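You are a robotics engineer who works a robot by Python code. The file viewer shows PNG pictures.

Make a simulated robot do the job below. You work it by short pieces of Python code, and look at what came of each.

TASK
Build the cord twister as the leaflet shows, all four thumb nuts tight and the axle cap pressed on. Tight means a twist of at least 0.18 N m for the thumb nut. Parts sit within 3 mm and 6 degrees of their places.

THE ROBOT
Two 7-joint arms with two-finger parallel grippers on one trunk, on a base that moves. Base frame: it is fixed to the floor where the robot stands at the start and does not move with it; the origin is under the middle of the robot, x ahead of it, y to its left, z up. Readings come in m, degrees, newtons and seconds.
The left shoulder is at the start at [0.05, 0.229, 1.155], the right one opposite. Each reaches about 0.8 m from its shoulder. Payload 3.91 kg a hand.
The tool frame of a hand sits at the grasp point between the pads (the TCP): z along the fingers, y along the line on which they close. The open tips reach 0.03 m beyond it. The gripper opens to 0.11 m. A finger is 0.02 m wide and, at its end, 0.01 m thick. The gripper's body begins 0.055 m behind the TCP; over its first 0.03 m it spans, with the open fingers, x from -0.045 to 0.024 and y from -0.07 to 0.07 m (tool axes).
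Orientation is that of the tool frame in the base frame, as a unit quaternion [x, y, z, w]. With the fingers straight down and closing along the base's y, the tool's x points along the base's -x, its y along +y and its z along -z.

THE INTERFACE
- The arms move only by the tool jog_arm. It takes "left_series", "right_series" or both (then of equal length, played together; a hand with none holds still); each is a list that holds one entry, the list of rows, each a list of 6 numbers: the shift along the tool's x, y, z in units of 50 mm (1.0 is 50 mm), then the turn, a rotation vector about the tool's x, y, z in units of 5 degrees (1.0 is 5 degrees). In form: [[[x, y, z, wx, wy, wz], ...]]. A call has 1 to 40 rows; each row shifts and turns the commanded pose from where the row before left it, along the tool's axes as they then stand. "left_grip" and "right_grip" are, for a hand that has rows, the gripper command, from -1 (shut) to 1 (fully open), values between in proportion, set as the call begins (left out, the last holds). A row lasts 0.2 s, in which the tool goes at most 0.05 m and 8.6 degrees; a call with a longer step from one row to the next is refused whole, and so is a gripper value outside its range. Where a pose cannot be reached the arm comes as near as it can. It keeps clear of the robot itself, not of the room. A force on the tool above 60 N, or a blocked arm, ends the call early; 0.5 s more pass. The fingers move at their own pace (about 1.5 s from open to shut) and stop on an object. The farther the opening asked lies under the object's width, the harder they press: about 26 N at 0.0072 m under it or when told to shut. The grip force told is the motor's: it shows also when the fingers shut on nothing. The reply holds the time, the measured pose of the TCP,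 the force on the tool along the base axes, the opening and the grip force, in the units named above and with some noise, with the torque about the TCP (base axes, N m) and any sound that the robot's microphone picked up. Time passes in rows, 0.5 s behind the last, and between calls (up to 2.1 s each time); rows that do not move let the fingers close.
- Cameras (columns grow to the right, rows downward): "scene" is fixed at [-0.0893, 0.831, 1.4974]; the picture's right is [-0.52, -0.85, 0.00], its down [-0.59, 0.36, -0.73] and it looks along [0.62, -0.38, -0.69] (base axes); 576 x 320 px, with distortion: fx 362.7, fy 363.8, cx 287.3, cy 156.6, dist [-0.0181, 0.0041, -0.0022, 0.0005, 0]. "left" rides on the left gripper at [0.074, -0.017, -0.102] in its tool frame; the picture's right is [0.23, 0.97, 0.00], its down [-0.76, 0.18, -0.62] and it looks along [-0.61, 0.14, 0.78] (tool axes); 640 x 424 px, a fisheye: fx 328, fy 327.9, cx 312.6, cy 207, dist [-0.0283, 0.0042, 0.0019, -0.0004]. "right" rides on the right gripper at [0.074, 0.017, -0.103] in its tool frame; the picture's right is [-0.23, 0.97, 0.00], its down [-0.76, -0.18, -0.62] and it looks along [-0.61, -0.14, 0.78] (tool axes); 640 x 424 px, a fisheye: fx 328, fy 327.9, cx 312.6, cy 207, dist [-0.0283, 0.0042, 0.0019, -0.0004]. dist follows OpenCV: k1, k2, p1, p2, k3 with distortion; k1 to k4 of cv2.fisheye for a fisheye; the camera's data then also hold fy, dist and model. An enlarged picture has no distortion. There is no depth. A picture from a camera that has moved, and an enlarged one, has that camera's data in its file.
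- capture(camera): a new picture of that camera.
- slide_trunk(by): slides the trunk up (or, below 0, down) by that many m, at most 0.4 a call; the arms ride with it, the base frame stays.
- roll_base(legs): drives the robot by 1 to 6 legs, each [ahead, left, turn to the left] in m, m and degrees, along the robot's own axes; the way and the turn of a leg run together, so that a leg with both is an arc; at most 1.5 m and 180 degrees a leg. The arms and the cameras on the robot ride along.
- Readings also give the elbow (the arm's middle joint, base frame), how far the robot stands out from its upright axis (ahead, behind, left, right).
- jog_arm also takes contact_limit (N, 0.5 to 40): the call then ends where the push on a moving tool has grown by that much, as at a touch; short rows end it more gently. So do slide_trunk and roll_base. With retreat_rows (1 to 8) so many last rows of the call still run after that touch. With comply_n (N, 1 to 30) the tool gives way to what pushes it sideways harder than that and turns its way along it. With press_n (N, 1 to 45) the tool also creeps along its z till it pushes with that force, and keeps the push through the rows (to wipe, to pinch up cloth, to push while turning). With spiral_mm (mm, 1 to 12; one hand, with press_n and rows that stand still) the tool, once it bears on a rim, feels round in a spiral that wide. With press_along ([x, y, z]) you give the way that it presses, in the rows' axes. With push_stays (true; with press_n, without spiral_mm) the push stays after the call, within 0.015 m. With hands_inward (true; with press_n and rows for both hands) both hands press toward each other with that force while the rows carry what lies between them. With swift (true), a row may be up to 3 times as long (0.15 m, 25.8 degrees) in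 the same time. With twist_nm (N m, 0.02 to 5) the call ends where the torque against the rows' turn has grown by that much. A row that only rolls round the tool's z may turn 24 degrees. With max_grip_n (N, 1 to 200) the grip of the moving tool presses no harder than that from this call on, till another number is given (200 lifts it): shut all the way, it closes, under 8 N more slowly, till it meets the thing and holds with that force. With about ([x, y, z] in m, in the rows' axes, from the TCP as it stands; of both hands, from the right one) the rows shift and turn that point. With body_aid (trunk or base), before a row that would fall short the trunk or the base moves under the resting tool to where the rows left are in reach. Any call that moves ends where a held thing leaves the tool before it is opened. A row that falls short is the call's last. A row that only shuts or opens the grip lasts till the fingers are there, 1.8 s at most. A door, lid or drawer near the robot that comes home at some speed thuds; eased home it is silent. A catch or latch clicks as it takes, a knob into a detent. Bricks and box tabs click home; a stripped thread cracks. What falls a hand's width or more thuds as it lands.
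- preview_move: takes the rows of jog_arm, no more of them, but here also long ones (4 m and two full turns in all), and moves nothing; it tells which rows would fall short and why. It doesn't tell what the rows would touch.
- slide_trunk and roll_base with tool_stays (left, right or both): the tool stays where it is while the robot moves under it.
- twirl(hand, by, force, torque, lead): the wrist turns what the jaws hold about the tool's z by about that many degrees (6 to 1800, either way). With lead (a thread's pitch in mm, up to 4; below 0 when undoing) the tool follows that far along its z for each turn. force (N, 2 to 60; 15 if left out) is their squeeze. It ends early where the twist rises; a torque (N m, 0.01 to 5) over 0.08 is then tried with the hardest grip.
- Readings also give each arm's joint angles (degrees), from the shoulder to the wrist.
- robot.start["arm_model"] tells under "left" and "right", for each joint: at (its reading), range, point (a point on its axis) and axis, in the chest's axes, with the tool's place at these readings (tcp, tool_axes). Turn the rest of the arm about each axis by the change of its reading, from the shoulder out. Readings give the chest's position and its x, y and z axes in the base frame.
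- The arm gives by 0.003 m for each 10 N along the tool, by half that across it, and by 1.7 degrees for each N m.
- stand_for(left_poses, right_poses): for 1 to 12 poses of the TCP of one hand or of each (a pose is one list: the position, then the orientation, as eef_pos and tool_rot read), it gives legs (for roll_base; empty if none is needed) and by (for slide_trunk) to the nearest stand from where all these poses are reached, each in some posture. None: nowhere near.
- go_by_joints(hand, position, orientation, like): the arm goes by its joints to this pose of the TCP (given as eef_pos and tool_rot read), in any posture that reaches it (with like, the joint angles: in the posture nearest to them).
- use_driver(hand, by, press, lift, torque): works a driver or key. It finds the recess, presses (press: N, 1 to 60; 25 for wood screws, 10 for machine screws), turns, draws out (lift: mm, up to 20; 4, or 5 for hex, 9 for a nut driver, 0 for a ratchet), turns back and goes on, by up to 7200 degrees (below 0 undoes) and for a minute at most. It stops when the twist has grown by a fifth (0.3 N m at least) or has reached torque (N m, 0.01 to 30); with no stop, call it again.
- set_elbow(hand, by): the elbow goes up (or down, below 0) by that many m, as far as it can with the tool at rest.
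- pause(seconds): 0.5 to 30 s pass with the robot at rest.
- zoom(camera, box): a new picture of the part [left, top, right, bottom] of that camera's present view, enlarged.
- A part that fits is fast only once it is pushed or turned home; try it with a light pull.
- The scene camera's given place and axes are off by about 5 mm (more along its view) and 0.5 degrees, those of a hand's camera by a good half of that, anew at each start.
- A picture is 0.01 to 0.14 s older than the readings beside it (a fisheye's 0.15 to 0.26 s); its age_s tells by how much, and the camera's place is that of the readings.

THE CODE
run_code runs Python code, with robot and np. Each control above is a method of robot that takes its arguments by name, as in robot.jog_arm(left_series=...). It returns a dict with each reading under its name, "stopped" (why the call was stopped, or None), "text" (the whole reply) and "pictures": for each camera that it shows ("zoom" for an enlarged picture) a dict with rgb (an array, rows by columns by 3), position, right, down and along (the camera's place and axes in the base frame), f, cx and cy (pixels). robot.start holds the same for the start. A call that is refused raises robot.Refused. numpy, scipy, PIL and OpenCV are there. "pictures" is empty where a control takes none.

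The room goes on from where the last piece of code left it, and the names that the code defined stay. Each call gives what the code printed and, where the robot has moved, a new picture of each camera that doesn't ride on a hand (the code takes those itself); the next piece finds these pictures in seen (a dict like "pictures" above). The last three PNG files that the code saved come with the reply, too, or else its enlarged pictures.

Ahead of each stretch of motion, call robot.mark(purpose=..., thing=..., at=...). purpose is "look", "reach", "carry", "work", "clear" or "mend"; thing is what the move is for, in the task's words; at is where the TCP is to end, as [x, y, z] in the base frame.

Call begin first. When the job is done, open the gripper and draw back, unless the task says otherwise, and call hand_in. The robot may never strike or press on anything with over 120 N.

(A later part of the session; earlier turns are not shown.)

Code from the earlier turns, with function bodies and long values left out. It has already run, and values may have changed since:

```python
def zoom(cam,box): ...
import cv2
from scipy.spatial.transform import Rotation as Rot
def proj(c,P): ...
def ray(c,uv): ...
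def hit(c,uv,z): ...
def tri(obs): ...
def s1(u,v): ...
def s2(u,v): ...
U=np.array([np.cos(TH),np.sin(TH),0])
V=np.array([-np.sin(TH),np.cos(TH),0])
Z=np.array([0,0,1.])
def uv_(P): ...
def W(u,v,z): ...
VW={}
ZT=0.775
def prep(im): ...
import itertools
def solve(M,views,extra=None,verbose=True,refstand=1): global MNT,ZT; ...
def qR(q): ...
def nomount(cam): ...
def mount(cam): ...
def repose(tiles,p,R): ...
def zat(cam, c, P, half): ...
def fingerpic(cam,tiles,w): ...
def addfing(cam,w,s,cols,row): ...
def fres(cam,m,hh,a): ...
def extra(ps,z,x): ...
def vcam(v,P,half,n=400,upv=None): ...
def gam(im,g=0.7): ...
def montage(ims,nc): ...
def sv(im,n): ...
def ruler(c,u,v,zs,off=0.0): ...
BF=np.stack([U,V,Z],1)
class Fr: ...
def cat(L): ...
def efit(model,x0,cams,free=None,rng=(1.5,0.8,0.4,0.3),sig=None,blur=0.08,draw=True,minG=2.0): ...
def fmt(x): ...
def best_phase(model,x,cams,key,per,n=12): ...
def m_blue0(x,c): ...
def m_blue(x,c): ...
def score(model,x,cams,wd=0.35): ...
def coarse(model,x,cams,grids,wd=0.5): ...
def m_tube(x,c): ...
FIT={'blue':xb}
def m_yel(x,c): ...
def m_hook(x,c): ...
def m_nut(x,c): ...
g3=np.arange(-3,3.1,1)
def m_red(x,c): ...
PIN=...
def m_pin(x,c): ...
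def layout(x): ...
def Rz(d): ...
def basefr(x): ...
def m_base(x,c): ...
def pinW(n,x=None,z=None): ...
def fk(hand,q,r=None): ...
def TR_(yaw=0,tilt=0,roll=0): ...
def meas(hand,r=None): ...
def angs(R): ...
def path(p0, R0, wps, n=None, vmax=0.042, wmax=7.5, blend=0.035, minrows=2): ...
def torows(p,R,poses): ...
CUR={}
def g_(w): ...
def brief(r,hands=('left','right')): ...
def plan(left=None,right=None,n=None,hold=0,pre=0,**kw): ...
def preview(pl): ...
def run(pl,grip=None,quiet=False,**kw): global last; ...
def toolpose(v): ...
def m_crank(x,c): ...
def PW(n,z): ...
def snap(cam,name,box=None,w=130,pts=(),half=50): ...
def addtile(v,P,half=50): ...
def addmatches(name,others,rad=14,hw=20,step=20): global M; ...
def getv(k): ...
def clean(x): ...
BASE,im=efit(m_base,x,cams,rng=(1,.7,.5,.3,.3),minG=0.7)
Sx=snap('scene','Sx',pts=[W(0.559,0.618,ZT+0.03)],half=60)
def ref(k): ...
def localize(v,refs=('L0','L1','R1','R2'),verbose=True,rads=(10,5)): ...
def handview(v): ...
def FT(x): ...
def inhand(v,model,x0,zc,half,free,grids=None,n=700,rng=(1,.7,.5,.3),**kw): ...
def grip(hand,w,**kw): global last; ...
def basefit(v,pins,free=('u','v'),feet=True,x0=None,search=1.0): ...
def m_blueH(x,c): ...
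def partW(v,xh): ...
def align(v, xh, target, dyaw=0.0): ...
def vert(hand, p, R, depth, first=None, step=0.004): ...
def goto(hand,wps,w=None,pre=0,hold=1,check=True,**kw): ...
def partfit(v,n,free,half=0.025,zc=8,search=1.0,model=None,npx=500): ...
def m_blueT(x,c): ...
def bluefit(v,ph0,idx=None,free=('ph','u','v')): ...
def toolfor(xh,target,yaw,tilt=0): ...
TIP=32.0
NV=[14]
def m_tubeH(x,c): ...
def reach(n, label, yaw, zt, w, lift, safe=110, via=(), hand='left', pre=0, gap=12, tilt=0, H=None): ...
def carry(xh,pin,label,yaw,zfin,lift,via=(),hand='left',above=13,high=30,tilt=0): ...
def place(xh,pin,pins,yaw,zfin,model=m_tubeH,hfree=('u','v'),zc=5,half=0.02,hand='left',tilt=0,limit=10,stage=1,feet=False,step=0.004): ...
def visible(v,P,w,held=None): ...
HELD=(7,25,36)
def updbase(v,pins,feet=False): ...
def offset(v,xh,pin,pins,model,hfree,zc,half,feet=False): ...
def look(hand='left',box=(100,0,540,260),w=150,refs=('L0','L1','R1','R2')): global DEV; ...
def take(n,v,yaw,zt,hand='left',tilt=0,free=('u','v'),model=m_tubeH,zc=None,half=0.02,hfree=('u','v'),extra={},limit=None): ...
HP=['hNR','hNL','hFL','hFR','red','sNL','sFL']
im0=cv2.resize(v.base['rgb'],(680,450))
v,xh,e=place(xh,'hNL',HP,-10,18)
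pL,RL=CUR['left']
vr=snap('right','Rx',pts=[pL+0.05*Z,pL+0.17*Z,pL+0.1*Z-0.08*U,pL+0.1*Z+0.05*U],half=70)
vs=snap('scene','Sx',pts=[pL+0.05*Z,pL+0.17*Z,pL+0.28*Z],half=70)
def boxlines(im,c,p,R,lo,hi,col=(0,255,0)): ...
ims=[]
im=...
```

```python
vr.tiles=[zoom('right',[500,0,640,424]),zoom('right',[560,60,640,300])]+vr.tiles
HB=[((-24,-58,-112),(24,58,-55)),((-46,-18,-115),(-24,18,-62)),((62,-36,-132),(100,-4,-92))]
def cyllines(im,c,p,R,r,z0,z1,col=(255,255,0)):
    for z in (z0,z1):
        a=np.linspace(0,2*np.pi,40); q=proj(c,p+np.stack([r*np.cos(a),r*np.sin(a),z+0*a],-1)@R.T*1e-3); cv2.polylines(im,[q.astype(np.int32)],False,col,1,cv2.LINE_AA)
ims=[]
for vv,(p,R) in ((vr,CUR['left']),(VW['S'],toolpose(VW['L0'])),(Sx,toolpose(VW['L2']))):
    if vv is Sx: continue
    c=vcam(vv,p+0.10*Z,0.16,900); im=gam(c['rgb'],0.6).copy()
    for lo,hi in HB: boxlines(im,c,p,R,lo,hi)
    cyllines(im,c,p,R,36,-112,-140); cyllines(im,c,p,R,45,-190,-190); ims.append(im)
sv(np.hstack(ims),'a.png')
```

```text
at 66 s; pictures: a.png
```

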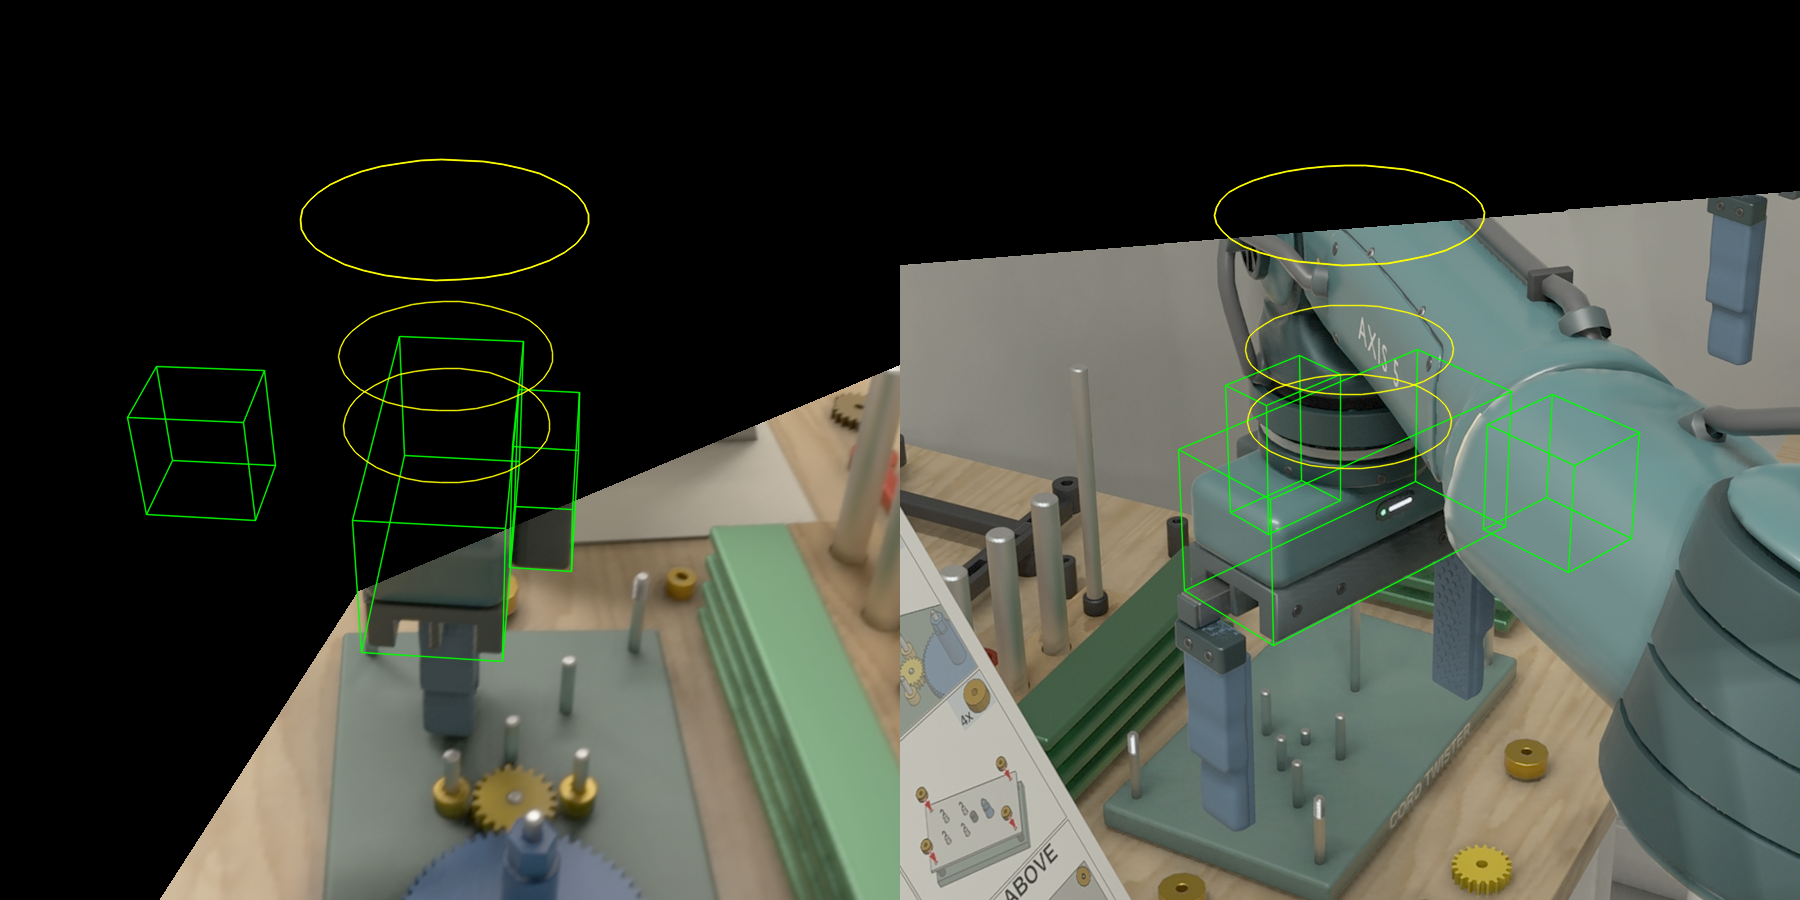

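```python
def rayR1(px,py):
    P=W(1.15-py*0.0005,0.4-px*0.0005,0.775); v=VW['R1']; d=(P-v.p0)@v.R0; return v.c(),proj(v.c(),v.p+v.R@d)
def rayR2(px,py):
    P=W(1.05-py*0.0005,0.2-px*0.0005,0.78915); v=VW['R2']; m=np.array([1.41,0.23,0.43,0.22,0.13,0.08]); p=v.p0+v.R0@m[:3]*1e-3; R=v.R0@Rot.from_rotvec(np.radians(m[3:])).as_matrix(); d=(P-p)@R; return v.c(),proj(v.c(),v.p+v.R@d)
cSp={k:a for k,a in VW['S'].c().items() if k not in('dist','model')}
def T3(name,obs):
    X,e=tri(obs); print(name,(uv_(X)*1e3-[0,0,ZT*1e3]).round(0),(np.array(e)*1e3).round(1))
T3('rod3',[rayR1(899,437),rayR2(56,248),(cSp,s2(272,397))])
T3('rod4',[rayR1(1035,439),rayR2(189,250),(cSp,s2(350,345))])
T3('thin',[rayR1(1337,244),rayR2(84,42),(cSp,s2(433,121))])
T3('slatA near-left top',[rayR1(658,748),rayR2(91,562)])
T3('slatA near-right top',[rayR1(1165,753),rayR2(586,567)])
T3('slatA far-left top',[rayR1(658,667),rayR2(91,481)])
T3('slatB far-left top',[rayR1(1340,629),rayR2(761,444)])
T3('slatB far-right top',[rayR1(1428,629),rayR2(838,445)])
T3('block far-left top',[rayR1(564,566),rayR2(92,392)])
T3('block far-right top',[rayR1(1075,573),rayR2(588,394)])
T3('frame post L',[rayR1(541,383),rayR2(44,205)])
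T3('frame post R',[rayR2(779,218),(cSp,s2(392,320))])
T3('leaf TL',[(VW['S'].c(),(127.5,138.5)),(VW['L0'].c(),(585,343))])
pr=zoom; 
print('leaf BR',uv_(hit(*rayR1(507,1027),ZT+0.002)),'foot R',uv_(hit(*rayR1(510,629),ZT+0.002)),'BL',uv_(hit(cSp,s1(108,860),ZT+0.002)))
# right edge of the board: the top corner is on the scene ray at the same v
d=ray(cSp,s2(70,228)); t=(0.146-cSp['position']@V)/(d@V); print('leaf TR',uv_(cSp['position']+d*t)-[0,0,ZT])
d=ray(cSp,(0+760/6,90+301/6)); t=(0.568-cSp['position']@V)/(d@V); print('leaf TL',uv_(cSp['position']+d*t)-[0,0,ZT])
sv(np.zeros((8,8,3),np.uint8),'n.png')
```

```text
rod3 [816.   5. 134.] [0.2 0.4 0.2]
rod4 [815. -40. 134.] [0.3 0.6 0.4]
thin [813. -85. 199.] [0.1 0.3 0.2]
slatA near-left top [742.  80.  63.] [0.4 0.4]
slatA near-right top [ 740. -130.   63.] [0.1 0.1]
slatA far-left top [776.  80.  63.] [0. 0.]
slatB far-left top [ 793. -203.   61.] [0.4 0.4]
slatB far-right top [ 791. -237.   64.] [0.3 0.3]
block far-left top [836. 119.  31.] [1.6 1.6]
block far-right top [ 835. -111.   30.] [0.3 0.3]
frame post L [913. 129.  40.] [0.1 0.1]
frame post R [ 907. -203.   40.] [0.2 0.2]
leaf TL [793. 562. 263.] [0.7 0.7]
leaf BR [0.6341 0.1477 0.7897] foot R [0.8264 0.1463 0.7897] BL [0.6375 0.5672 0.7897]
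leaf TR [0.7838 0.146  0.2647]
leaf TL [0.7841 0.568  0.2671]
at 66 s; pictures: n.png
```

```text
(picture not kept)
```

```python
def sd_box(P,lo,hi):
    c=(np.array(lo)+hi)/2; h=(np.array(hi)-lo)/2; q=np.abs(P-c)-h; return np.linalg.norm(np.maximum(q,0),axis=-1)+np.minimum(q.max(-1),0)
def sd_cyl(P,u,v,r,h):
    a=np.hypot(P[:,0]-u,P[:,1]-v)-r; b=P[:,2]-h; return np.hypot(np.maximum(a,0),np.maximum(b,0))+np.minimum(np.maximum(a,b),0)
def sd_leaf(P):
    L=np.hypot(149,266); e=np.array([149,266])/L; s=(P[:,0]-635.5)*e[0]+P[:,2]*e[1]; n=(P[:,0]-635.5)*e[1]-P[:,2]*e[0]
    return sd_box(np.stack([s,P[:,1],n],-1),(0,146,0),(L,568,4))
OBS=dict(leaf=sd_leaf,slatA=lambda P:sd_box(P,(740,-131,0),(777,81,64)),slatB=lambda P:sd_box(P,(582,-238,0),(793,-202,64)),block=lambda P:sd_box(P,(793,-112,0),(837,120,31)),
  frame=lambda P:sd_box(P,(897,-215,0),(1100,140,40)),thin=lambda P:sd_cyl(P,813,-85,5.5,200),baseplate=lambda P:sd_box(P,(562,-170,0),(720,74,18)),bin=lambda P:sd_box(P,(960,170,0),(1140,320,60)))
for i,vv in enumerate((95,50,5,-40)): OBS['rod%d'%i]=lambda P,vv=vv:sd_cyl(P,816,vv,8,135)
for n in PIN:
    b=uv_(pinW(n)-ZT*Z)*1e3; OBS[n]=lambda P,b=b,r=(10 if n=='blue' else 3):sd_cyl(P,b[0],b[1],r,b[2])
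def boxpts(lo,hi,s=6):
    g=[np.linspace(a,b,max(2,int(np.ceil((b-a)/s))+1)) for a,b in zip(lo,hi)]; P=np.array(list(itertools.product(*g))); m=np.zeros(len(P),bool)
    for k in range(3): m|=(P[:,k]==g[k][0])|(P[:,k]==g[k][-1])
    return P[m]
_hp={}
def handpts(hand,w):
    if (hand,w) not in _hp:
        s=1 if hand=='left' else -1; h=w*500; L=[boxpts((-24,-59,-100),(24,59,-55)),boxpts((-46,-19,-108),(-24,19,-60))]
        cy=sorted((-40*s,0)); L+=[boxpts((62,cy[0],-135),(100,cy[1],-90)),boxpts((30,cy[0]+8,-145),(70,cy[1]-8,-108))]
        for sg in (1,-1):
            y=sorted((sg*h,sg*(h+10.5))); L.append(boxpts((-10.5,y[0],8),(10.5,y[1],32),3.5)); y=sorted((sg*h,sg*(h+16))); L.append(boxpts((-11,y[0],-55),(11,y[1],8),4))
        a=np.linspace(0,2*np.pi,36); 
        for z in np.arange(-100,-226,-8.): r=36 if z>-140 else 50; L.append(np.stack([r*np.cos(a),r*np.sin(a),z+0*a],-1))
        _hp[hand,w]=np.vstack(L)
    return _hp[hand,w]
def clear(hand,p,R,w,skip=(),top=3):
    P=(handpts(hand,w)@R.T+p*1e3)@BF-[0,0,ZT*1e3]; d={k:float(f(P).min()) for k,f in OBS.items() if k not in skip}
    return [(k,round(d[k],1)) for k in sorted(d,key=d.get)[:top]]
for yaw in (60,70,80,90,100):
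    for tilt in (-10,-15,-20,-25):
        R=TR_(yaw,tilt); p=PW('sp4',5)-R[:,2]*TIP*1e-3
        print(yaw,tilt,clear('left',p,R,0.026,top=2),min(clear('left',p+Z*h,R,0.026,top=1)[0][1] for h in (.02,.04,.06,.08)))
```

```text
60 -10 [('slatA', -5.5), ('leaf', 2.2)] -2.5
60 -15 [('slatA', -8.5), ('leaf', 8.2)] -5.0
60 -20 [('slatA', -12.0), ('leaf', 15.0)] -7.3
60 -25 [('slatA', -12.4), ('sFL', 13.8)] -9.5
70 -10 [('slatA', -2.4), ('rod0', 7.5)] 0.2
70 -15 [('slatA', -6.7), ('rod0', 11.4)] -2.8
70 -20 [('slatA', -10.6), ('rod0', 17.3)] -5.4
70 -25 [('slatA', -13.3), ('sFL', 13.3)] -7.6
80 -10 [('slatA', 0.9), ('rod0', 8.0)] 4.1
80 -15 [('slatA', -3.9), ('rod0', 8.0)] 0.4
80 -20 [('slatA', -7.2), ('rod0', 9.6)] -1.9
80 -25 [('slatA', -11.2), ('sFL', 12.6)] -4.7
90 -10 [('slatA', 5.1), ('rod0', 6.9)] 6.9
90 -15 [('slatA', -0.3), ('rod0', 6.9)] 4.8
90 -20 [('slatA', -3.9), ('rod0', 6.9)] 1.5
90 -25 [('slatA', -8.4), ('rod1', 6.9)] -1.7
100 -10 [('rod0', 3.6), ('rod2', 6.9)] 3.6
100 -15 [('slatA', 2.4), ('rod0', 3.5)] 3.5
100 -20 [('rod1', -3.8), ('slatA', -2.5)] -1.1
100 -25 [('slatA', -6.2), ('rod1', -4.3)] -4.2
at 66 s; pictures: none, as the robot has not moved
```

```python
res_=[]
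for yaw in range(70,126,5):
  for tilt in (-2,-5,-8,-11,-14,-18):
    for roll in (0,4,8,-4,-8):
      for dx in (-3,0,3):
        R=TR_(yaw,tilt,roll); p=PW('sp4',5)-R[:,2]*TIP*1e-3+R[:,0]*dx*1e-3
        c=clear('left',p,R,0.024,top=3); res_.append((c[0][1],yaw,tilt,roll,dx,c))
res_.sort(key=lambda t:-t[0])
for t in res_[:6]: print(t)
for rl in (0,4,-4):
    for t in [t for t in res_ if t[3]==rl][:3]: print(t)
```

```text
(12.0, 105, -8, 8, -3, [('slatA', 12.0), ('leaf', 12.3), ('rod2', 12.8)])
(10.4, 100, -8, 8, -3, [('leaf', 10.4), ('slatA', 11.4), ('rod0', 15.9)])
(9.6, 100, -8, 4, -3, [('rod0', 9.6), ('leaf', 10.6), ('slatA', 12.0)])
(9.2, 105, -5, 8, 3, [('slatA', 9.2), ('leaf', 11.1), ('baseplate', 11.7)])
(9.2, 105, -8, 8, 0, [('slatA', 9.2), ('rod2', 12.2), ('baseplate', 13.1)])
(9.1, 100, -8, 4, 0, [('slatA', 9.1), ('rod0', 9.6), ('leaf', 13.6)])
(7.7, 85, -8, 0, -3, [('rod0', 7.7), ('leaf', 7.8), ('slatA', 8.1)])
(6.9, 90, -8, 0, -3, [('rod0', 6.9), ('leaf', 8.6), ('slatA', 10.3)])
(6.9, 90, -8, 0, 0, [('rod0', 6.9), ('slatA', 7.4), ('leaf', 11.5)])
(9.6, 100, -8, 4, -3, [('rod0', 9.6), ('leaf', 10.6), ('slatA', 12.0)])
(9.1, 100, -8, 4, 0, [('slatA', 9.1), ('rod0', 9.6), ('leaf', 13.6)])
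(8.8, 100, -11, 4, -3, [('slatA', 8.8), ('rod0', 9.5), ('rod2', 14.2)])
(-0.4, 75, -11, -4, -3, [('slatA', -0.4), ('rod0', -0.1), ('rod1', 10.7)])
(-0.6, 80, -5, -4, -3, [('rod0', -0.6), ('leaf', 3.7), ('slatA', 8.0)])
(-0.6, 80, -5, -4, 3, [('rod0', -0.6), ('slatA', 2.1), ('rod1', 7.9)])
at 66 s; pictures: none, as the robot has not moved
```

```python
def pathclear(hand,poses,w,skip=(),start=0):
    out=[]; prev=CUR[hand]
    for i,(p,R) in enumerate(poses):
        if i>=start:
            out.append((i,)+clear(hand,p,R,w,skip,1)[0]); out.append((i-.5,)+clear(hand,(p+prev[0])/2,Rot.from_matrix([R,prev[1]]).mean().as_matrix(),w,skip,1)[0])
        prev=(p,R)
    return sorted(out,key=lambda t:t[2])[:4]
R4=TR_(92,-8,3)
def tipat(P,R,dx=0): return (P-R[:,2]*TIP*1e-3+R[:,0]*dx*1e-3,R)
g4=tipat(PW('sp4',5.5),R4,-1.5); print(clear('left',*g4,0.025))
p0,R0_=CUR['left']
wps=[(p0+0.06*Z,R0_),tipat(W(0.675,0.075,ZT+0.085),TR_(85,-8,3)),(g4[0]+W(-0.014,-0.002,0.045),R4),(g4[0]+W(-0.004,0,0.018),R4)]
pl=plan(left=wps,pre=2,hold=1,blend=0.02,vmax=0.035); print(len(pl['left']),pathclear('left',pl['left'],0.025,skip=('hNL',)))
preview({'left':pl['left']+[g4]})
sv(np.zeros((8,8,3),np.uint8),'n.png')
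```

```text
[('leaf', 9.2), ('slatA', 9.4), ('rod0', 11.0)]
23 [(0, 'baseplate', 3.9), (-0.5, 'baseplate', 3.9), (1, 'baseplate', 3.9), (0.5, 'baseplate', 3.9)]
every row is in reach
at 66 s; pictures: scene, n.png
```

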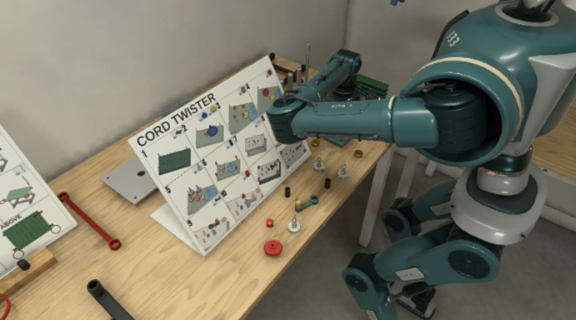

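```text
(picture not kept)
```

```python
pc=pathclear('left',pl['left'],0.025,skip=('baseplate',),start=4); print(pc)
if pc[0][2]>7:
    robot.mark(purpose='reach',thing='brass spacer',at=g4[0].tolist())
    r=run(pl,grip=dict(left=0.025)); v=look(); sv(v.base['rgb'],'l.png')
    print(clear('left',*CUR['left'],0.025)); x,im=partfit(v,'sp4',['u','v'],zc=5,half=0.02)
```

```text
[(20, 'leaf', 5.3), (20.5, 'leaf', 5.6), (21, 'leaf', 6.0), (22, 'leaf', 6.0)]
at 66 s; pictures: none, as the robot has not moved
```

```python
wps=[(p0+0.06*Z,R0_),tipat(W(0.675,0.07,ZT+0.085),TR_(85,-8,3)),(g4[0]+W(-0.014,-0.010,0.045),R4),(g4[0]+W(-0.004,-0.004,0.018),R4)]
pl=plan(left=wps,pre=2,hold=1,blend=0.02,vmax=0.035)
pc=pathclear('left',pl['left'],0.025,skip=('baseplate',),start=4); print(pc)
if pc[0][2]>7:
    robot.mark(purpose='reach',thing='brass spacer',at=g4[0].tolist())
    r=run(pl,grip=dict(left=0.025)); v=look(); sv(v.base['rgb'],'l.png')
    print(clear('left',*CUR['left'],0.025)); x,im=partfit(v,'sp4',['u','v'],zc=5,half=0.02)
```

```text
[(18.5, 'slatA', 1.1), (19, 'slatA', 5.8), (19.5, 'slatA', 6.3), (20, 'slatA', 7.4)]
at 66 s; pictures: none, as the robot has not moved
```

```python
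best=None
for a in itertools.product((-0.025,-0.035,-0.045),(-0.003,-0.006,-0.010),(-0.004,-0.008),(-0.002,-0.003)):
    wps=[(p0+0.06*Z,R0_),tipat(W(0.672,0.08,ZT+0.085),TR_(85,-8,3)),(g4[0]+W(a[0],a[1],0.04),R4),(g4[0]+W(a[2],a[3],0.015),R4)]
    pl_=plan(left=wps,pre=2,hold=1,blend=0.02,vmax=0.035); pc=pathclear('left',pl_['left'],0.025,skip=('baseplate',),start=14)
    if best is None or pc[0][2]>best[0]: best=(pc[0][2],a,pl_)
pl=best[2]; pc=pathclear('left',pl['left'],0.025,skip=('baseplate',),start=4); print(best[1],pc)
if pc[0][2]>7:
    robot.mark(purpose='reach',thing='brass spacer',at=g4[0].tolist())
    r=run(pl,grip=dict(left=0.025)); v=look(); sv(v.base['rgb'],'l.png')
    print(clear('left',*CUR['left'],0.025)); x,im=partfit(v,'sp4',['u','v'],zc=5,half=0.02)
```

```text
(-0.025, -0.006, -0.004, -0.003) [(20, 'leaf', 8.5), (20.5, 'slatA', 8.5), (19.5, 'slatA', 8.6), (21, 'slatA', 8.6)]
left err mm [-2.2  1.8 -2.6]
left uvz [734.4 103.5 837.5] ang [92.34 -8.04 -2.73] F [-0.5  0.2  0.3] M [-0.01  0.    0.01] w 0.0255 0.0 q [66.5, 15.2, -79.8, 79.8, 61.3, -95.8, 155.4] elb [0.58 0.34 1.04]
t 71.4 chest z 1.1542 stopped: None ["left joints allow a turn about the tool's z of: [330.0, -40.0]"]
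loc 82 corr [ 1.92 -1.47  1.81  0.02 -0.    0.  ] tool [735.26 100.74 839.58] [92.42 -8.15 -2.53]
dev [-1.3 -1.  -0.5]
[('slatA', 7.4), ('leaf', 10.2), ('rod0', 15.9)]
sp4 {'u': np.float64(-1.41), 'v': np.float64(0.59)} 0.014
at 71 s; pictures: scene, l.png
```

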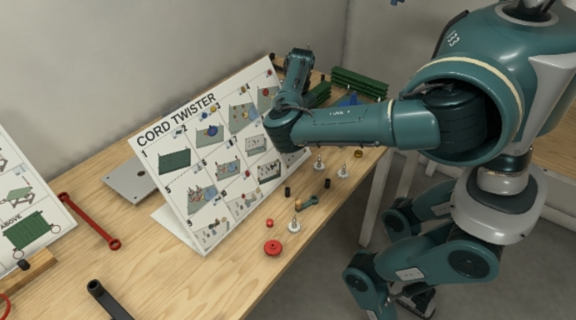

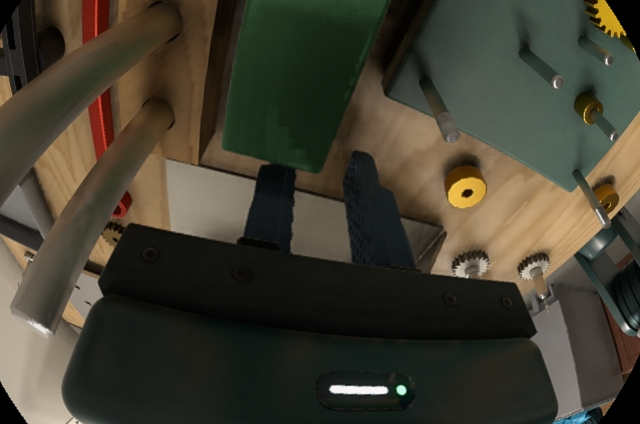

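```python
addtile(v,pinW('hFL'),60)
xB,ims=basefit(v,['sFL','hFL','hNL'],('u','v','z0'),feet=('sFL','hFL'))
def rsnap(pts,half=45,name='Rx'):
    vr=snap('right',name,pts=pts,half=half); vr.p=VW['R2'].p; vr.R=VW['R2'].R; return vr
vr=rsnap([PW('sp4',10)]); x,im=partfit(vr,'sp4',['u','v'],zc=5,half=0.03)
sv(np.hstack([cv2.resize(im,(480,480)),montage(ims,2)]),'a.png')
```

```text
base {'u': np.float64(-0.13), 'v': np.float64(0.01), 'z0': np.float64(-0.1)} 0.039
sp4 {'u': np.float64(-0.73), 'v': np.float64(1.85)} 0.075
at 71 s; pictures: a.png
```

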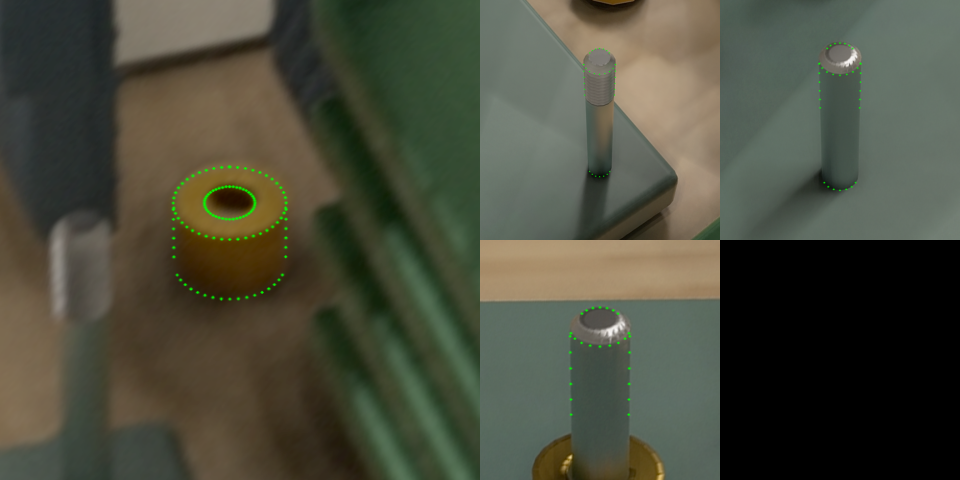

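```python
pl=plan(left=[(g4[0]+0.5*DEV+0.0008*Z,R4)],n=4); r=run(pl,contact_limit=4)
if not r['stopped']:
    r=grip('left',0.0); v=look(); addtile(v,pinW('hFL'),60); xB,ims=basefit(v,['sFL','hFL'],('u','v','z0'),feet=True)
    p,Rt=CUR['left']; o=uv_(TR_(0)@Rt.T@(PW('sp4',0)-p))*1e3; print('expected',o,clear('left',p,Rt,0.014))
    vr=rsnap([PW('sp4',10)]); sv(gam(vcam(vr,PW('sp4',10),0.035,400)['rgb']),'a.png')
```

```text
left err mm [-0.4  2.1 -1.6]
left uvz [739.5 106.3 824. ] ang [92.51 -7.75 -2.93] F [-0.4  0.6 -0.2] M [-0.03  0.   -0.01] w 0.0255 0.1 q [65.5, 15.2, -80.1, 78.0, 60.3, -93.7, 154.1] elb [0.57 0.34 1.03]
t 72.6 chest z 1.1542 stopped: None ["left joints allow a turn about the tool's z of: [330.0, -60.0]"]
left uvz [738.9 105.4 824.6] ang [92.39 -8.06 -3.41] F [0.3 0.3 0.6] M [0.01 0.03 0.03] w 0.0116 25.7 q [65.5, 15.1, -80.3, 78.3, 59.8, -93.8, 154.5] elb [0.57 0.34 1.03]
t 73.4 chest z 1.1542 stopped: None ["left joints allow a turn about the tool's z of: [330.0, -60.0]"]
loc 38 corr [ 1.76  0.03  0.52  0.01  0.02 -0.09] tool [740.99 104.24 824.24] [92.45 -7.98 -3.39]
dev [ 1.1  0.  -1.4]
base {'u': np.float64(-0.16), 'v': np.float64(-0.12), 'z0': np.float64(0.07)} 0.027
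expected [ -1.6584   0.8883 -36.676 ] [('slatA', 8.5), ('leaf', 9.7), ('rod0', 11.0)]
at 73 s; pictures: scene, a.png
```

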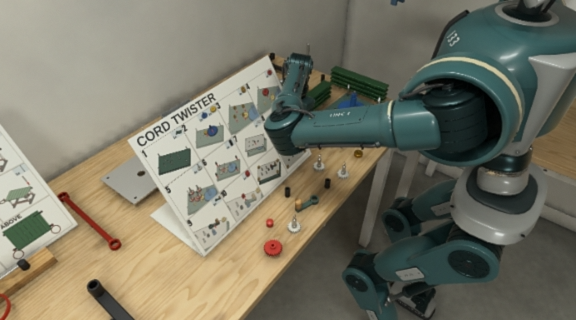

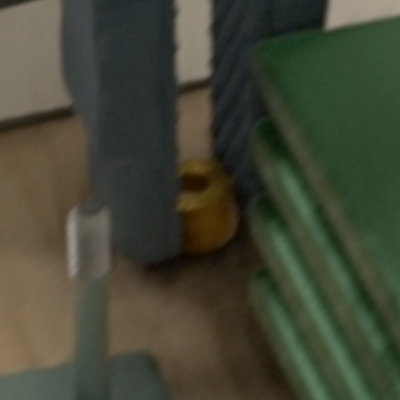

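```python
A=BF.T@TR_(0)@TR_(0,-8).T@BF; e=Rot.from_matrix(A).as_euler('xyz',degrees=True); print(e)
xh=dict(clean(FIT['sp4']),u=o[0],v=0.3,z0=o[2],ta=e[0],tb=e[1],_hand=1)
t1=toolfor(xh,pinW('hFL')+0.036*Z,70,-8); t2=toolfor(xh,pinW('hFL')+0.013*Z,70,-8)
wps=[(g4[0]+W(-0.004,-0.003,0.015),R4),(g4[0]+W(-0.025,-0.006,0.04),R4),tipat(W(0.68,0.075,ZT+0.085),TR_(85,-8,2)),t1,t2]
pl=plan(left=wps,hold=1,blend=0.02,vmax=0.028); pc=pathclear('left',pl['left'],0.014,skip=('baseplate','hFL')); print(len(pl['left']),pc)
if pc[0][2]>7:
    robot.mark(purpose='carry',thing='brass spacer',at=toolfor(xh,pinW('hFL',z=18),70,-8)[0].tolist())
    r=run(pl); v=look()
    xh,im=inhand(v,m_tubeH,xh,5,0.02,['u','v','ta','tb'],dict(u=g3/2,v=g3/6),n=450); print(fmt(xh)); sv(np.hstack([cv2.resize(v.base['rgb'],(680,450)),im]),'a.png')
```

```text
[0. 8. 0.]
10 [(1.5, 'slatA', 7.8), (0, 'slatA', 8.3), (0.5, 'slatA', 8.3), (-0.5, 'slatA', 8.4)]
left err mm [-0.5  1.6  2.2]
left uvz [668.5  16.5 887.6] ang [70.34 -7.63  0.17] F [-0.4  1.4 -0.9] M [-0.01 -0.01 -0.05] w 0.0116 25.6 q [69.9, 5.4, -80.4, 87.0, 65.8, -102.9, 149.3] elb [0.59 0.28 1.05]
t 75.8 chest z 1.1539 stopped: None ["left joints allow a turn about the tool's z of: [320.0, -30.0]"]
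loc 219 corr [ 1.17 -1.31 -0.89 -0.   -0.05  0.13] tool [669.63  15.3  887.45] [70.41 -7.61  0.16]
dev [0.7 0.5 2.1]
{'u': 0.33, 'v': 0.32, 'r': 7.03, 'H': 9.78, 'rh': 3.15, 'z0': -36.68, 'ta': -0.1, 'tb': 9.89, '_hand': 1.0, '_rms': 0.05}
at 76 s; pictures: scene, a.png
```

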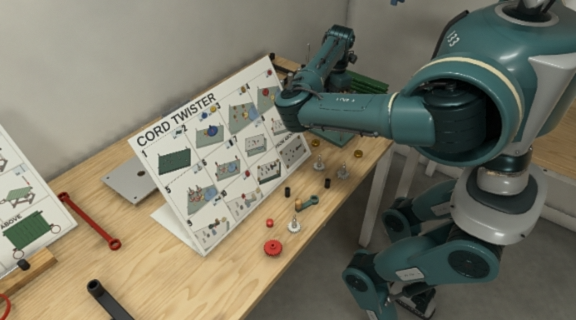

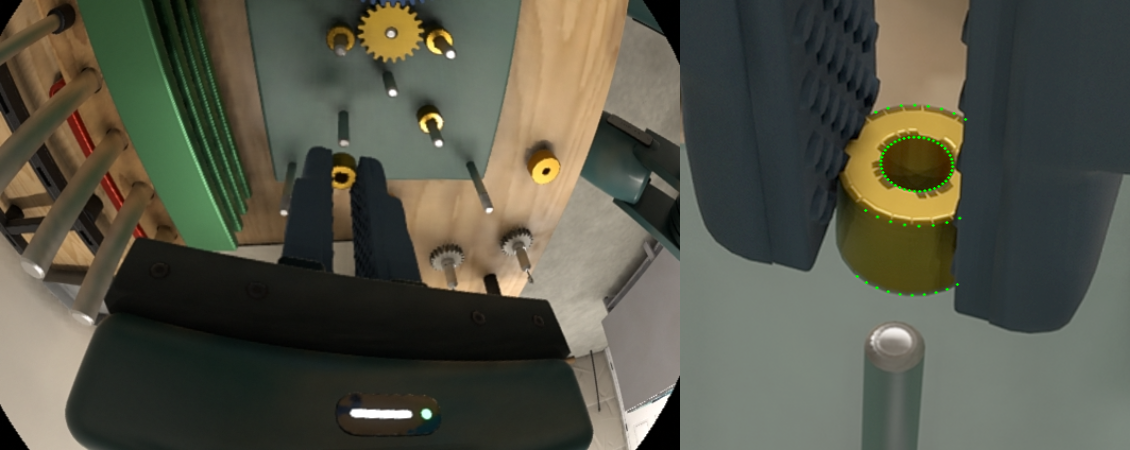

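```python
addtile(v,CUR['left'][0]+CUR['left'][1][:,2]*0.033,35)
x0=dict(xh,r=6.92,rh=3.2,H=10,tb=8,ta=0)
for fr in (['u','v'],['u','v','z0'],['u','v','tb'],['u','v','z0','tb']):
    x,im=inhand(v,m_tubeH,x0,5,0.014,fr,n=450,rng=(.5,.4,.3,.2)); print(fmt(x))
vr=rsnap([pinW('hFL')+0.01*Z]); xBr,ims=basefit(vr,['hFL','hNL','sFL'],('u','v'),feet=False,search=2)
c=vcam(vr,pinW('hFL')+0.01*Z,0.025,450); im2=gam(c['rgb']).copy()
xh,im=inhand(v,m_tubeH,x0,5,0.014,['u','v'],n=450,rng=(.5,.4,.3,.2))
o,Rp=partW(v,xh); f=Fr(o+pinW('hFL',xBr)-pinW('hFL'),Rp)
for q in proj(c,cat([f.circ(c['position'],6.92,0,-90,90),f.circ(c['position'],6.92,10)])[0]): cv2.circle(im2,tuple(int(round(a)) for a in q),1,(0,255,0),-1)
sv(np.hstack([im,im2]),'a.png')
```

```text
{'u': 0.53, 'v': 0.29, 'r': 6.92, 'H': 10.0, 'rh': 3.2, 'z0': -36.68, 'ta': 0.0, 'tb': 8.0, '_hand': 1.0, '_rms': 0.05}
{'u': -0.41, 'v': 0.01, 'r': 6.92, 'H': 10.0, 'rh': 3.2, 'z0': -35.09, 'ta': 0.0, 'tb': 8.0, '_hand': 1.0, '_rms': 0.04}
{'u': 0.31, 'v': 0.31, 'r': 6.92, 'H': 10.0, 'rh': 3.2, 'z0': -36.68, 'ta': 0.0, 'tb': 9.34, '_hand': 1.0, '_rms': 0.04}
{'u': -0.3, 'v': 0.11, 'r': 6.92, 'H': 10.0, 'rh': 3.2, 'z0': -35.63, 'ta': 0.0, 'tb': 9.39, '_hand': 1.0, '_rms': 0.02}
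base {'u': np.float64(-0.31), 'v': np.float64(1.51)} 0.055
at 76 s; pictures: a.png
```

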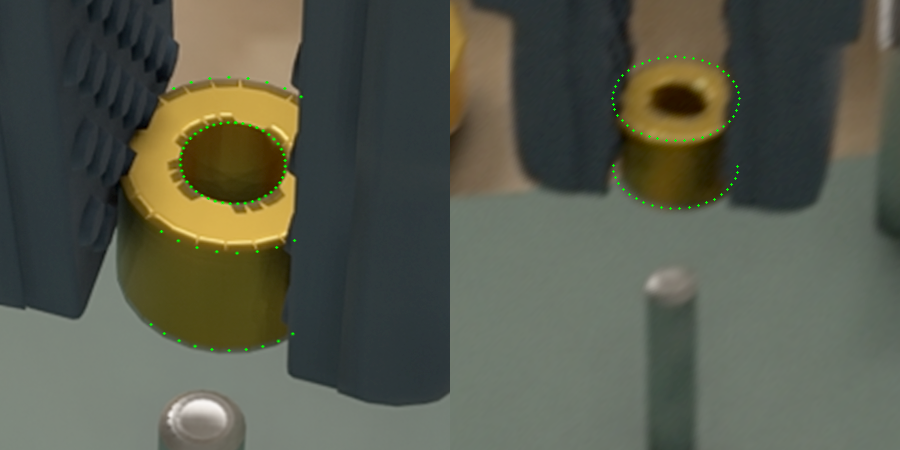

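```python
xh=dict(xh,z0=-36.4,tb=8.6); HELD=(7,25,38)
v,xh,e=place(xh,'hFL',HP,70,18,tilt=-8.6)
```

```text
loc 215 corr [ 1.19 -1.37 -0.86  0.   -0.05  0.13] tool [669.64  15.25 887.5 ] [70.41 -7.62  0.16]
dev [ 0.  -0.1  0. ]
['hNR', 'hNL', 'hFR', 'red', 'sNL'] base {'u': np.float64(-0.01), 'v': np.float64(0.37)} 0.06
in hand {'u': 0.26, 'v': 0.22} bottom-pin [ 1.18  1.58 15.64]
loc 167 corr [ 0.35 -0.79 -0.25  0.17  0.06  0.2 ] tool [667.02  12.51 874.34] [69.8  -8.85 -0.11]
dev [-1.5 -1.2 -0.6]
['hNR', 'hNL', 'hFR', 'red', 'sNL'] base {'u': np.float64(0.0), 'v': np.float64(0.38)} 0.064
in hand {'u': 0.28, 'v': 0.22} bottom-pin [-0.96 -0.49  2.6 ]
left err mm [-0.7  1.3  1. ]
left uvz [667.4  14.4 842.7] ang [69.95 -8.35 -0.06] F [-2.4 -2.   1.5] M [-0.07  0.05  0.04] w 0.0116 25.7 q [67.2, 4.9, -84.5, 84.5, 62.7, -98.0, 148.6] elb [0.58 0.28 1.03]
t 79.1 chest z 1.153 stopped: None ["left joints allow a turn about the tool's z of: [320.0, -40.0]"]
loc 54 corr [ 1.53 -0.26 -0.08  0.15 -0.05  0.22] tool [667.96  13.98 843.5 ] [70.21 -8.42 -0.2 ]
dev [-0.2  0.9  1.9]
['hNR', 'hNL', 'hFR', 'red', 'sNL'] base {'u': np.float64(-0.15), 'v': np.float64(0.45)} 0.073
in hand {'u': 0.15, 'v': 0.2} bottom-pin [  0.02   0.51 -28.3 ]
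bottom above bench 19.81
at 79 s; pictures: scene, a.png
```

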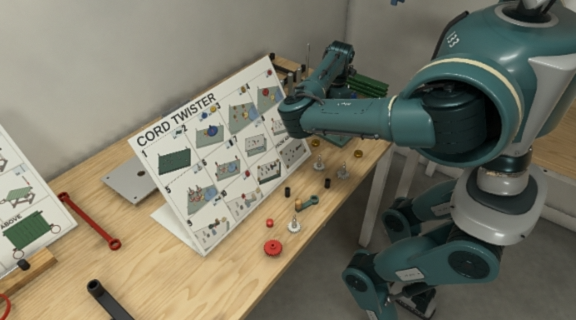

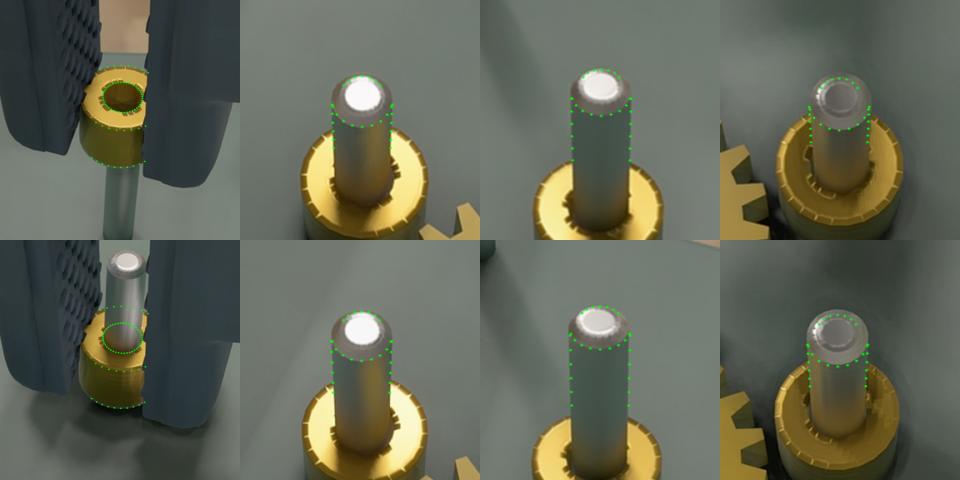

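```python
def m_yelT(x,c):
    f=FT(x); return f.gear(x['N'],x['ro'],x['ph'],x['t'],wt=.7,wr=1.48,idx=c.get('idx'))
def gearfit(v,pin,N,ro,ztop,idx=None,free=('ph','u','v'),xB=None):
    b=uv_(pinW(pin,xB))*1e3; c=vcam(v,pinW(pin,z=ztop),ro*1.3e-3,450); c['idx']=idx
    x=dict(u=b[0],v=b[1],z0=18.06,ro=ro,t=ztop-18.06,ph=0,N=N); x['ph']=best_phase(m_yelT,x,[c],'ph',360/N,16)
    x,im=efit(m_yelT,x,[c],free=free,rng=(.6,.4,.3)); print(pin,'ph',round(x['ph'],2),'off',round(x['u']-b[0],2),round(x['v']-b[1],2),round(x['_rms'],3)); return x,im[0]
addtile(v,pinW('yel'),60); xyel,im=gearfit(v,'yel',20,16.28,26.0)
p0,R0_=CUR['left']
robot.mark(purpose='reach',thing='red gear',at=PW('red',44).tolist())
r=goto('left',[(p0+0.062*Z,R0_),(W(0.60,0.21,ZT+0.112),TR_(12))],w=0.03,pre=2,blend=0.03)
v=look(); addtile(v,PW('red',8),28); addtile(v,PW('red',8),45)
c=vcam(v,PW('red',8),0.028,800); sv(np.hstack([cv2.resize(im,(800,800)),gam(c['rgb'],0.5)]),'a.png'); print(proj(v.c(),PW('red',8)))
```

```text
yel ph 3.58 off -0.35 0.49 0.062
left err mm [ 0.7  2.3 -1.6]
left uvz [600.7 212.3 898.1] ang [11.61  0.14 -0.08] F [-0.4 -0.2 -0.1] M [-0.02  0.01 -0.03] w 0.0304 0.0 q [68.2, 49.0, -78.7, 124.4, 75.4, -93.5, 85.8] elb [0.5  0.49 1.07]
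t 83.3 chest z 1.1529 stopped: None ["left joints allow a turn about the tool's z of: [260.0, -90.0]"]
loc 746 corr [-0.19  0.95 -0.85 -0.08  0.01 -0.01] tool [601.97 212.42 897.25] [11.51  0.22 -0.03]
dev [ 2.   2.4 -2.5]
[582.7875 166.8597]
at 83 s; pictures: scene, a.png
```

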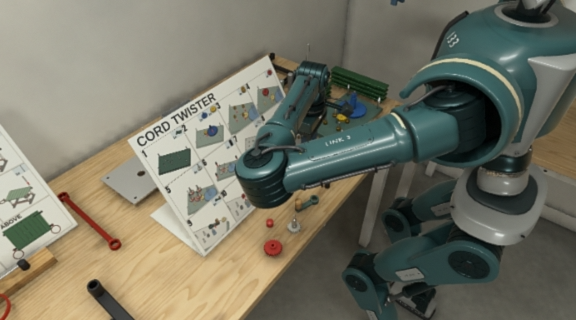

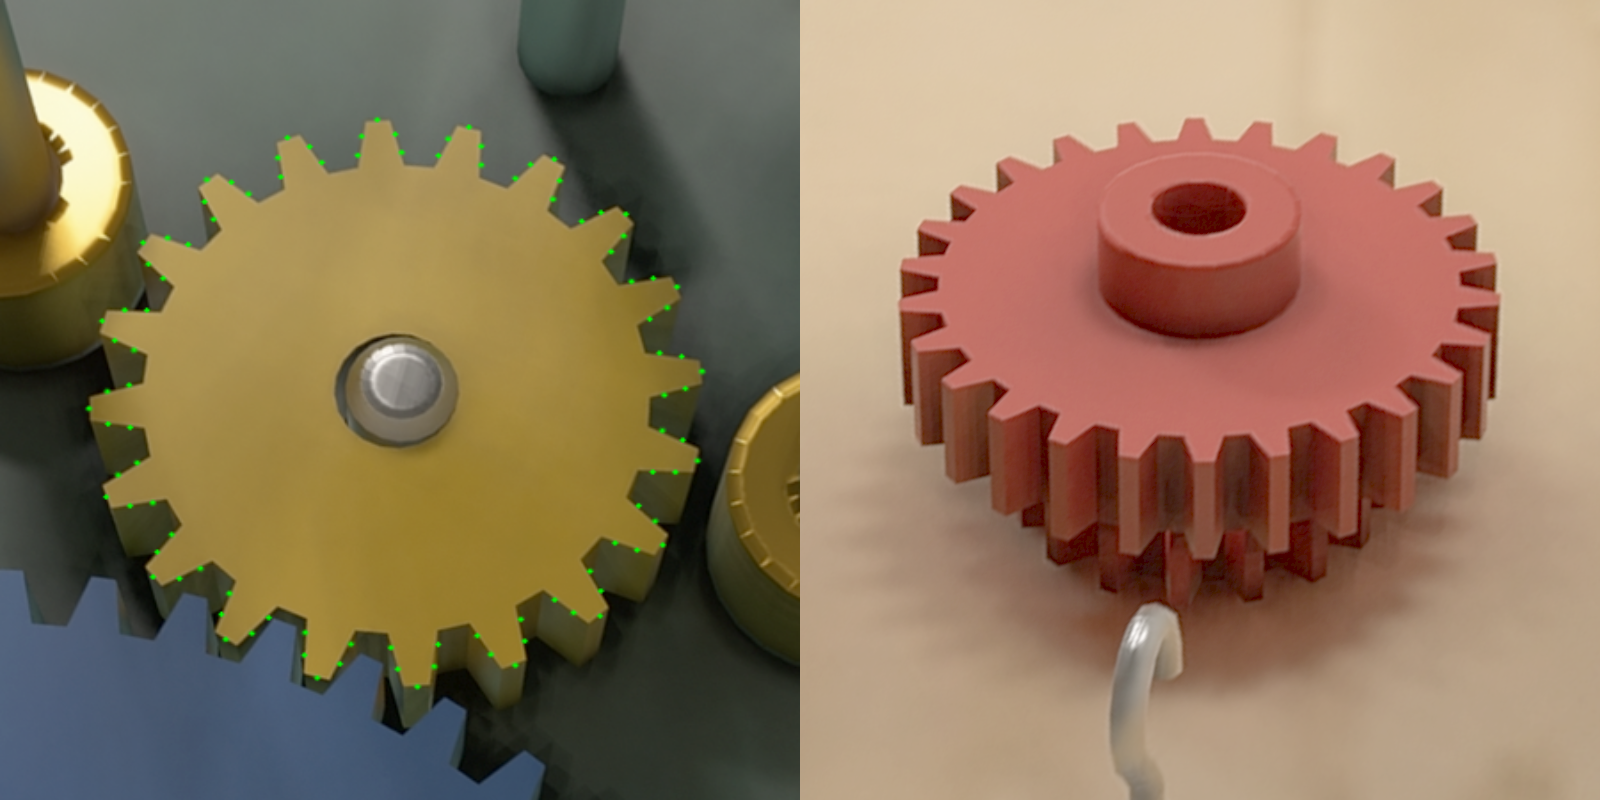

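```python
x,im=efit(m_red,clean(FIT['red']),[c],free=['u','v','ph'],rng=(.8,.5,.3)); print(fmt(x)); xr=x
def m_pinion(x,c):
    f=FT(x); cp=c['position']; az=np.degrees(f.az(cp)[0]); L=[]
    for i in x['_idx']:
        a=np.radians(x['pp']+22.5*i); er=np.array([np.cos(a),np.sin(a),0]); et=np.array([-np.sin(a),np.cos(a),0]); P=er*x['rp']
        L+=[f.seg(P-et*.7,P+et*.7,2,0.3)]
        for s in (-1,1): L.append(f.seg(P+s*et*.68+[0,0,0.3],P+s*et*.68+[0,0,2.2],3,0))
    return cat(L)
az=np.degrees(FT(xr).az(c['position'])[0]); k0=int(round(az/22.5)); print(az)
x=dict(clean(xr),pp=0,rp=13.25,_idx=list(range(k0-2,k0+2)))
x['pp']=best_phase(m_pinion,x,[c],'pp',22.5,45); print(x['pp'])
x,im=efit(m_pinion,x,[c],free=['pp','rp'],rng=(.5,.3,.3),minG=.5); print(x['pp'],x['rp'],x['_rms'])
print('candidates',np.sort((xr['ph']+np.arange(13)*360/26)%22.5).round(2)); PP=x['pp']
vs=snap('scene','Sx',pts=[pinW('yel')],half=48); c2=vcam(vs,pinW('yel'),0.08,500)
sv(np.hstack([gam(im[0][350:700,150:650],0.7).repeat(2,0).repeat(2,1)[:500],gam(c2['rgb'])]),'a.png')
```

```text
{'u': 524.87, 'v': 462.57, 'rh': 3.2, 'H': 23.93, 'r': 6.54, 'ro': 20.71, 't': 17.92, 'ph': 9.14, '_rms': 0.04}
-88.76053686207159
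17.5
17.69047399498224 13.277545573446254 0.04749182840277957
candidates [ 0.48  2.21  3.94  5.68  7.41  9.14 10.87 12.6  14.33 16.06 17.79 19.52
 21.25]
at 83 s; pictures: a.png
```

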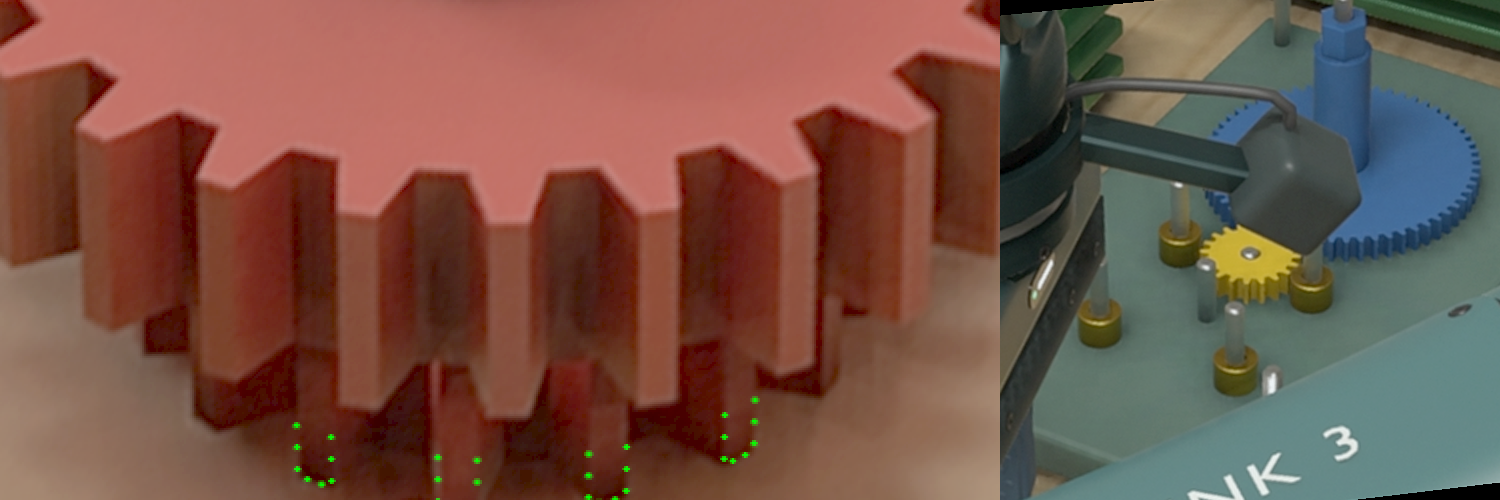

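```python
R=TR_(-4.7)
r=goto('left',[(PW('red',105),R),(PW('red',24+8+TIP),R)],w=0.054,blend=0.03)
v=look(); im0=cv2.resize(v.base['rgb'],(680,450))
def m_redH(x,c):
    f=FT(x); cp=c['position']; idx=[i for i in range(26) if abs(np.cos(np.radians(x['_ph0']+i*360/26)))>0.62]
    return cat([f.circ(cp,x['rh'],x['H']),f.circ(cp,x['r'],x['H'],100,260),f.gear(26,x['ro'],x['ph'],x['t'],wt=.7,wr=1.48,idx=idx)])
HELD=(21,18,46)
v,xh,im=take('red',v,-4.7,12.8,free=('u','v','ph'),model=m_redH,zc=18,half=0.028,hfree=('u','v','ph'),extra={'_ph0':13.8}); sv(cv2.resize(np.hstack([im0,im]),None,fx=.8,fy=.8),'b.png')
```

```text
left err mm [-1.3  0.7  1.5]
left uvz [523.6 463.1 853.2] ang [-4.51 -0.05  0.34] F [ 0.4 -0.1  0.1] M [-0.   -0.01  0.02] w 0.0544 0.1 q [57.3, 98.3, -83.6, 125.9, 77.5, -66.5, 26.7] elb [0.28 0.59 1.17]
t 85.7 chest z 1.1511 stopped: None ["left joints allow a turn about the tool's z of: [200.0, -140.0]"]
loc 439 corr [-0.97  0.96  0.71  0.07  0.03  0.09] tool [523.84 463.4  853.95] [-4.54 -0.1   0.34]
dev [-1.1  1.1  2.2]
red {'u': np.float64(0.02), 'v': np.float64(-0.23), 'ph': np.float64(-0.02)} 0.035
F [-0.1, -0.2, -0.1] None
left uvz [523.3 462.4 833.7] ang [-4.51  0.13 -0.1 ] F [ 0.4  0.4 -0.1] M [-0.01  0.    0.02] w 0.0369 26.5 q [55.4, 96.3, -85.2, 124.1, 75.7, -63.9, 27.5] elb [0.29 0.59 1.16]
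t 87.9 chest z 1.1511 stopped: None ["left joints allow a turn about the tool's z of: [200.0, -140.0]"]
loc 182 corr [-0.63  0.71 -0.79  0.1  -0.01  0.11] tool [523.81 462.41 832.73] [-4.44  0.22 -0.04]
dev [-0.5 -0.3 -1. ]
expected in hand [  1.34  -0.17 -45.02]
{'u': 1.25, 'v': 0.24, 'rh': 3.2, 'H': 23.93, 'r': 6.54, 'ro': 20.71, 't': 17.92, 'ph': 13.54, 'z0': -45.02, 'ta': 0.0, 'tb': 0.0, '_ph0': 13.8, '_hand': 1.0, '_rms': 0.04}
at 88 s; pictures: scene, b.png
```

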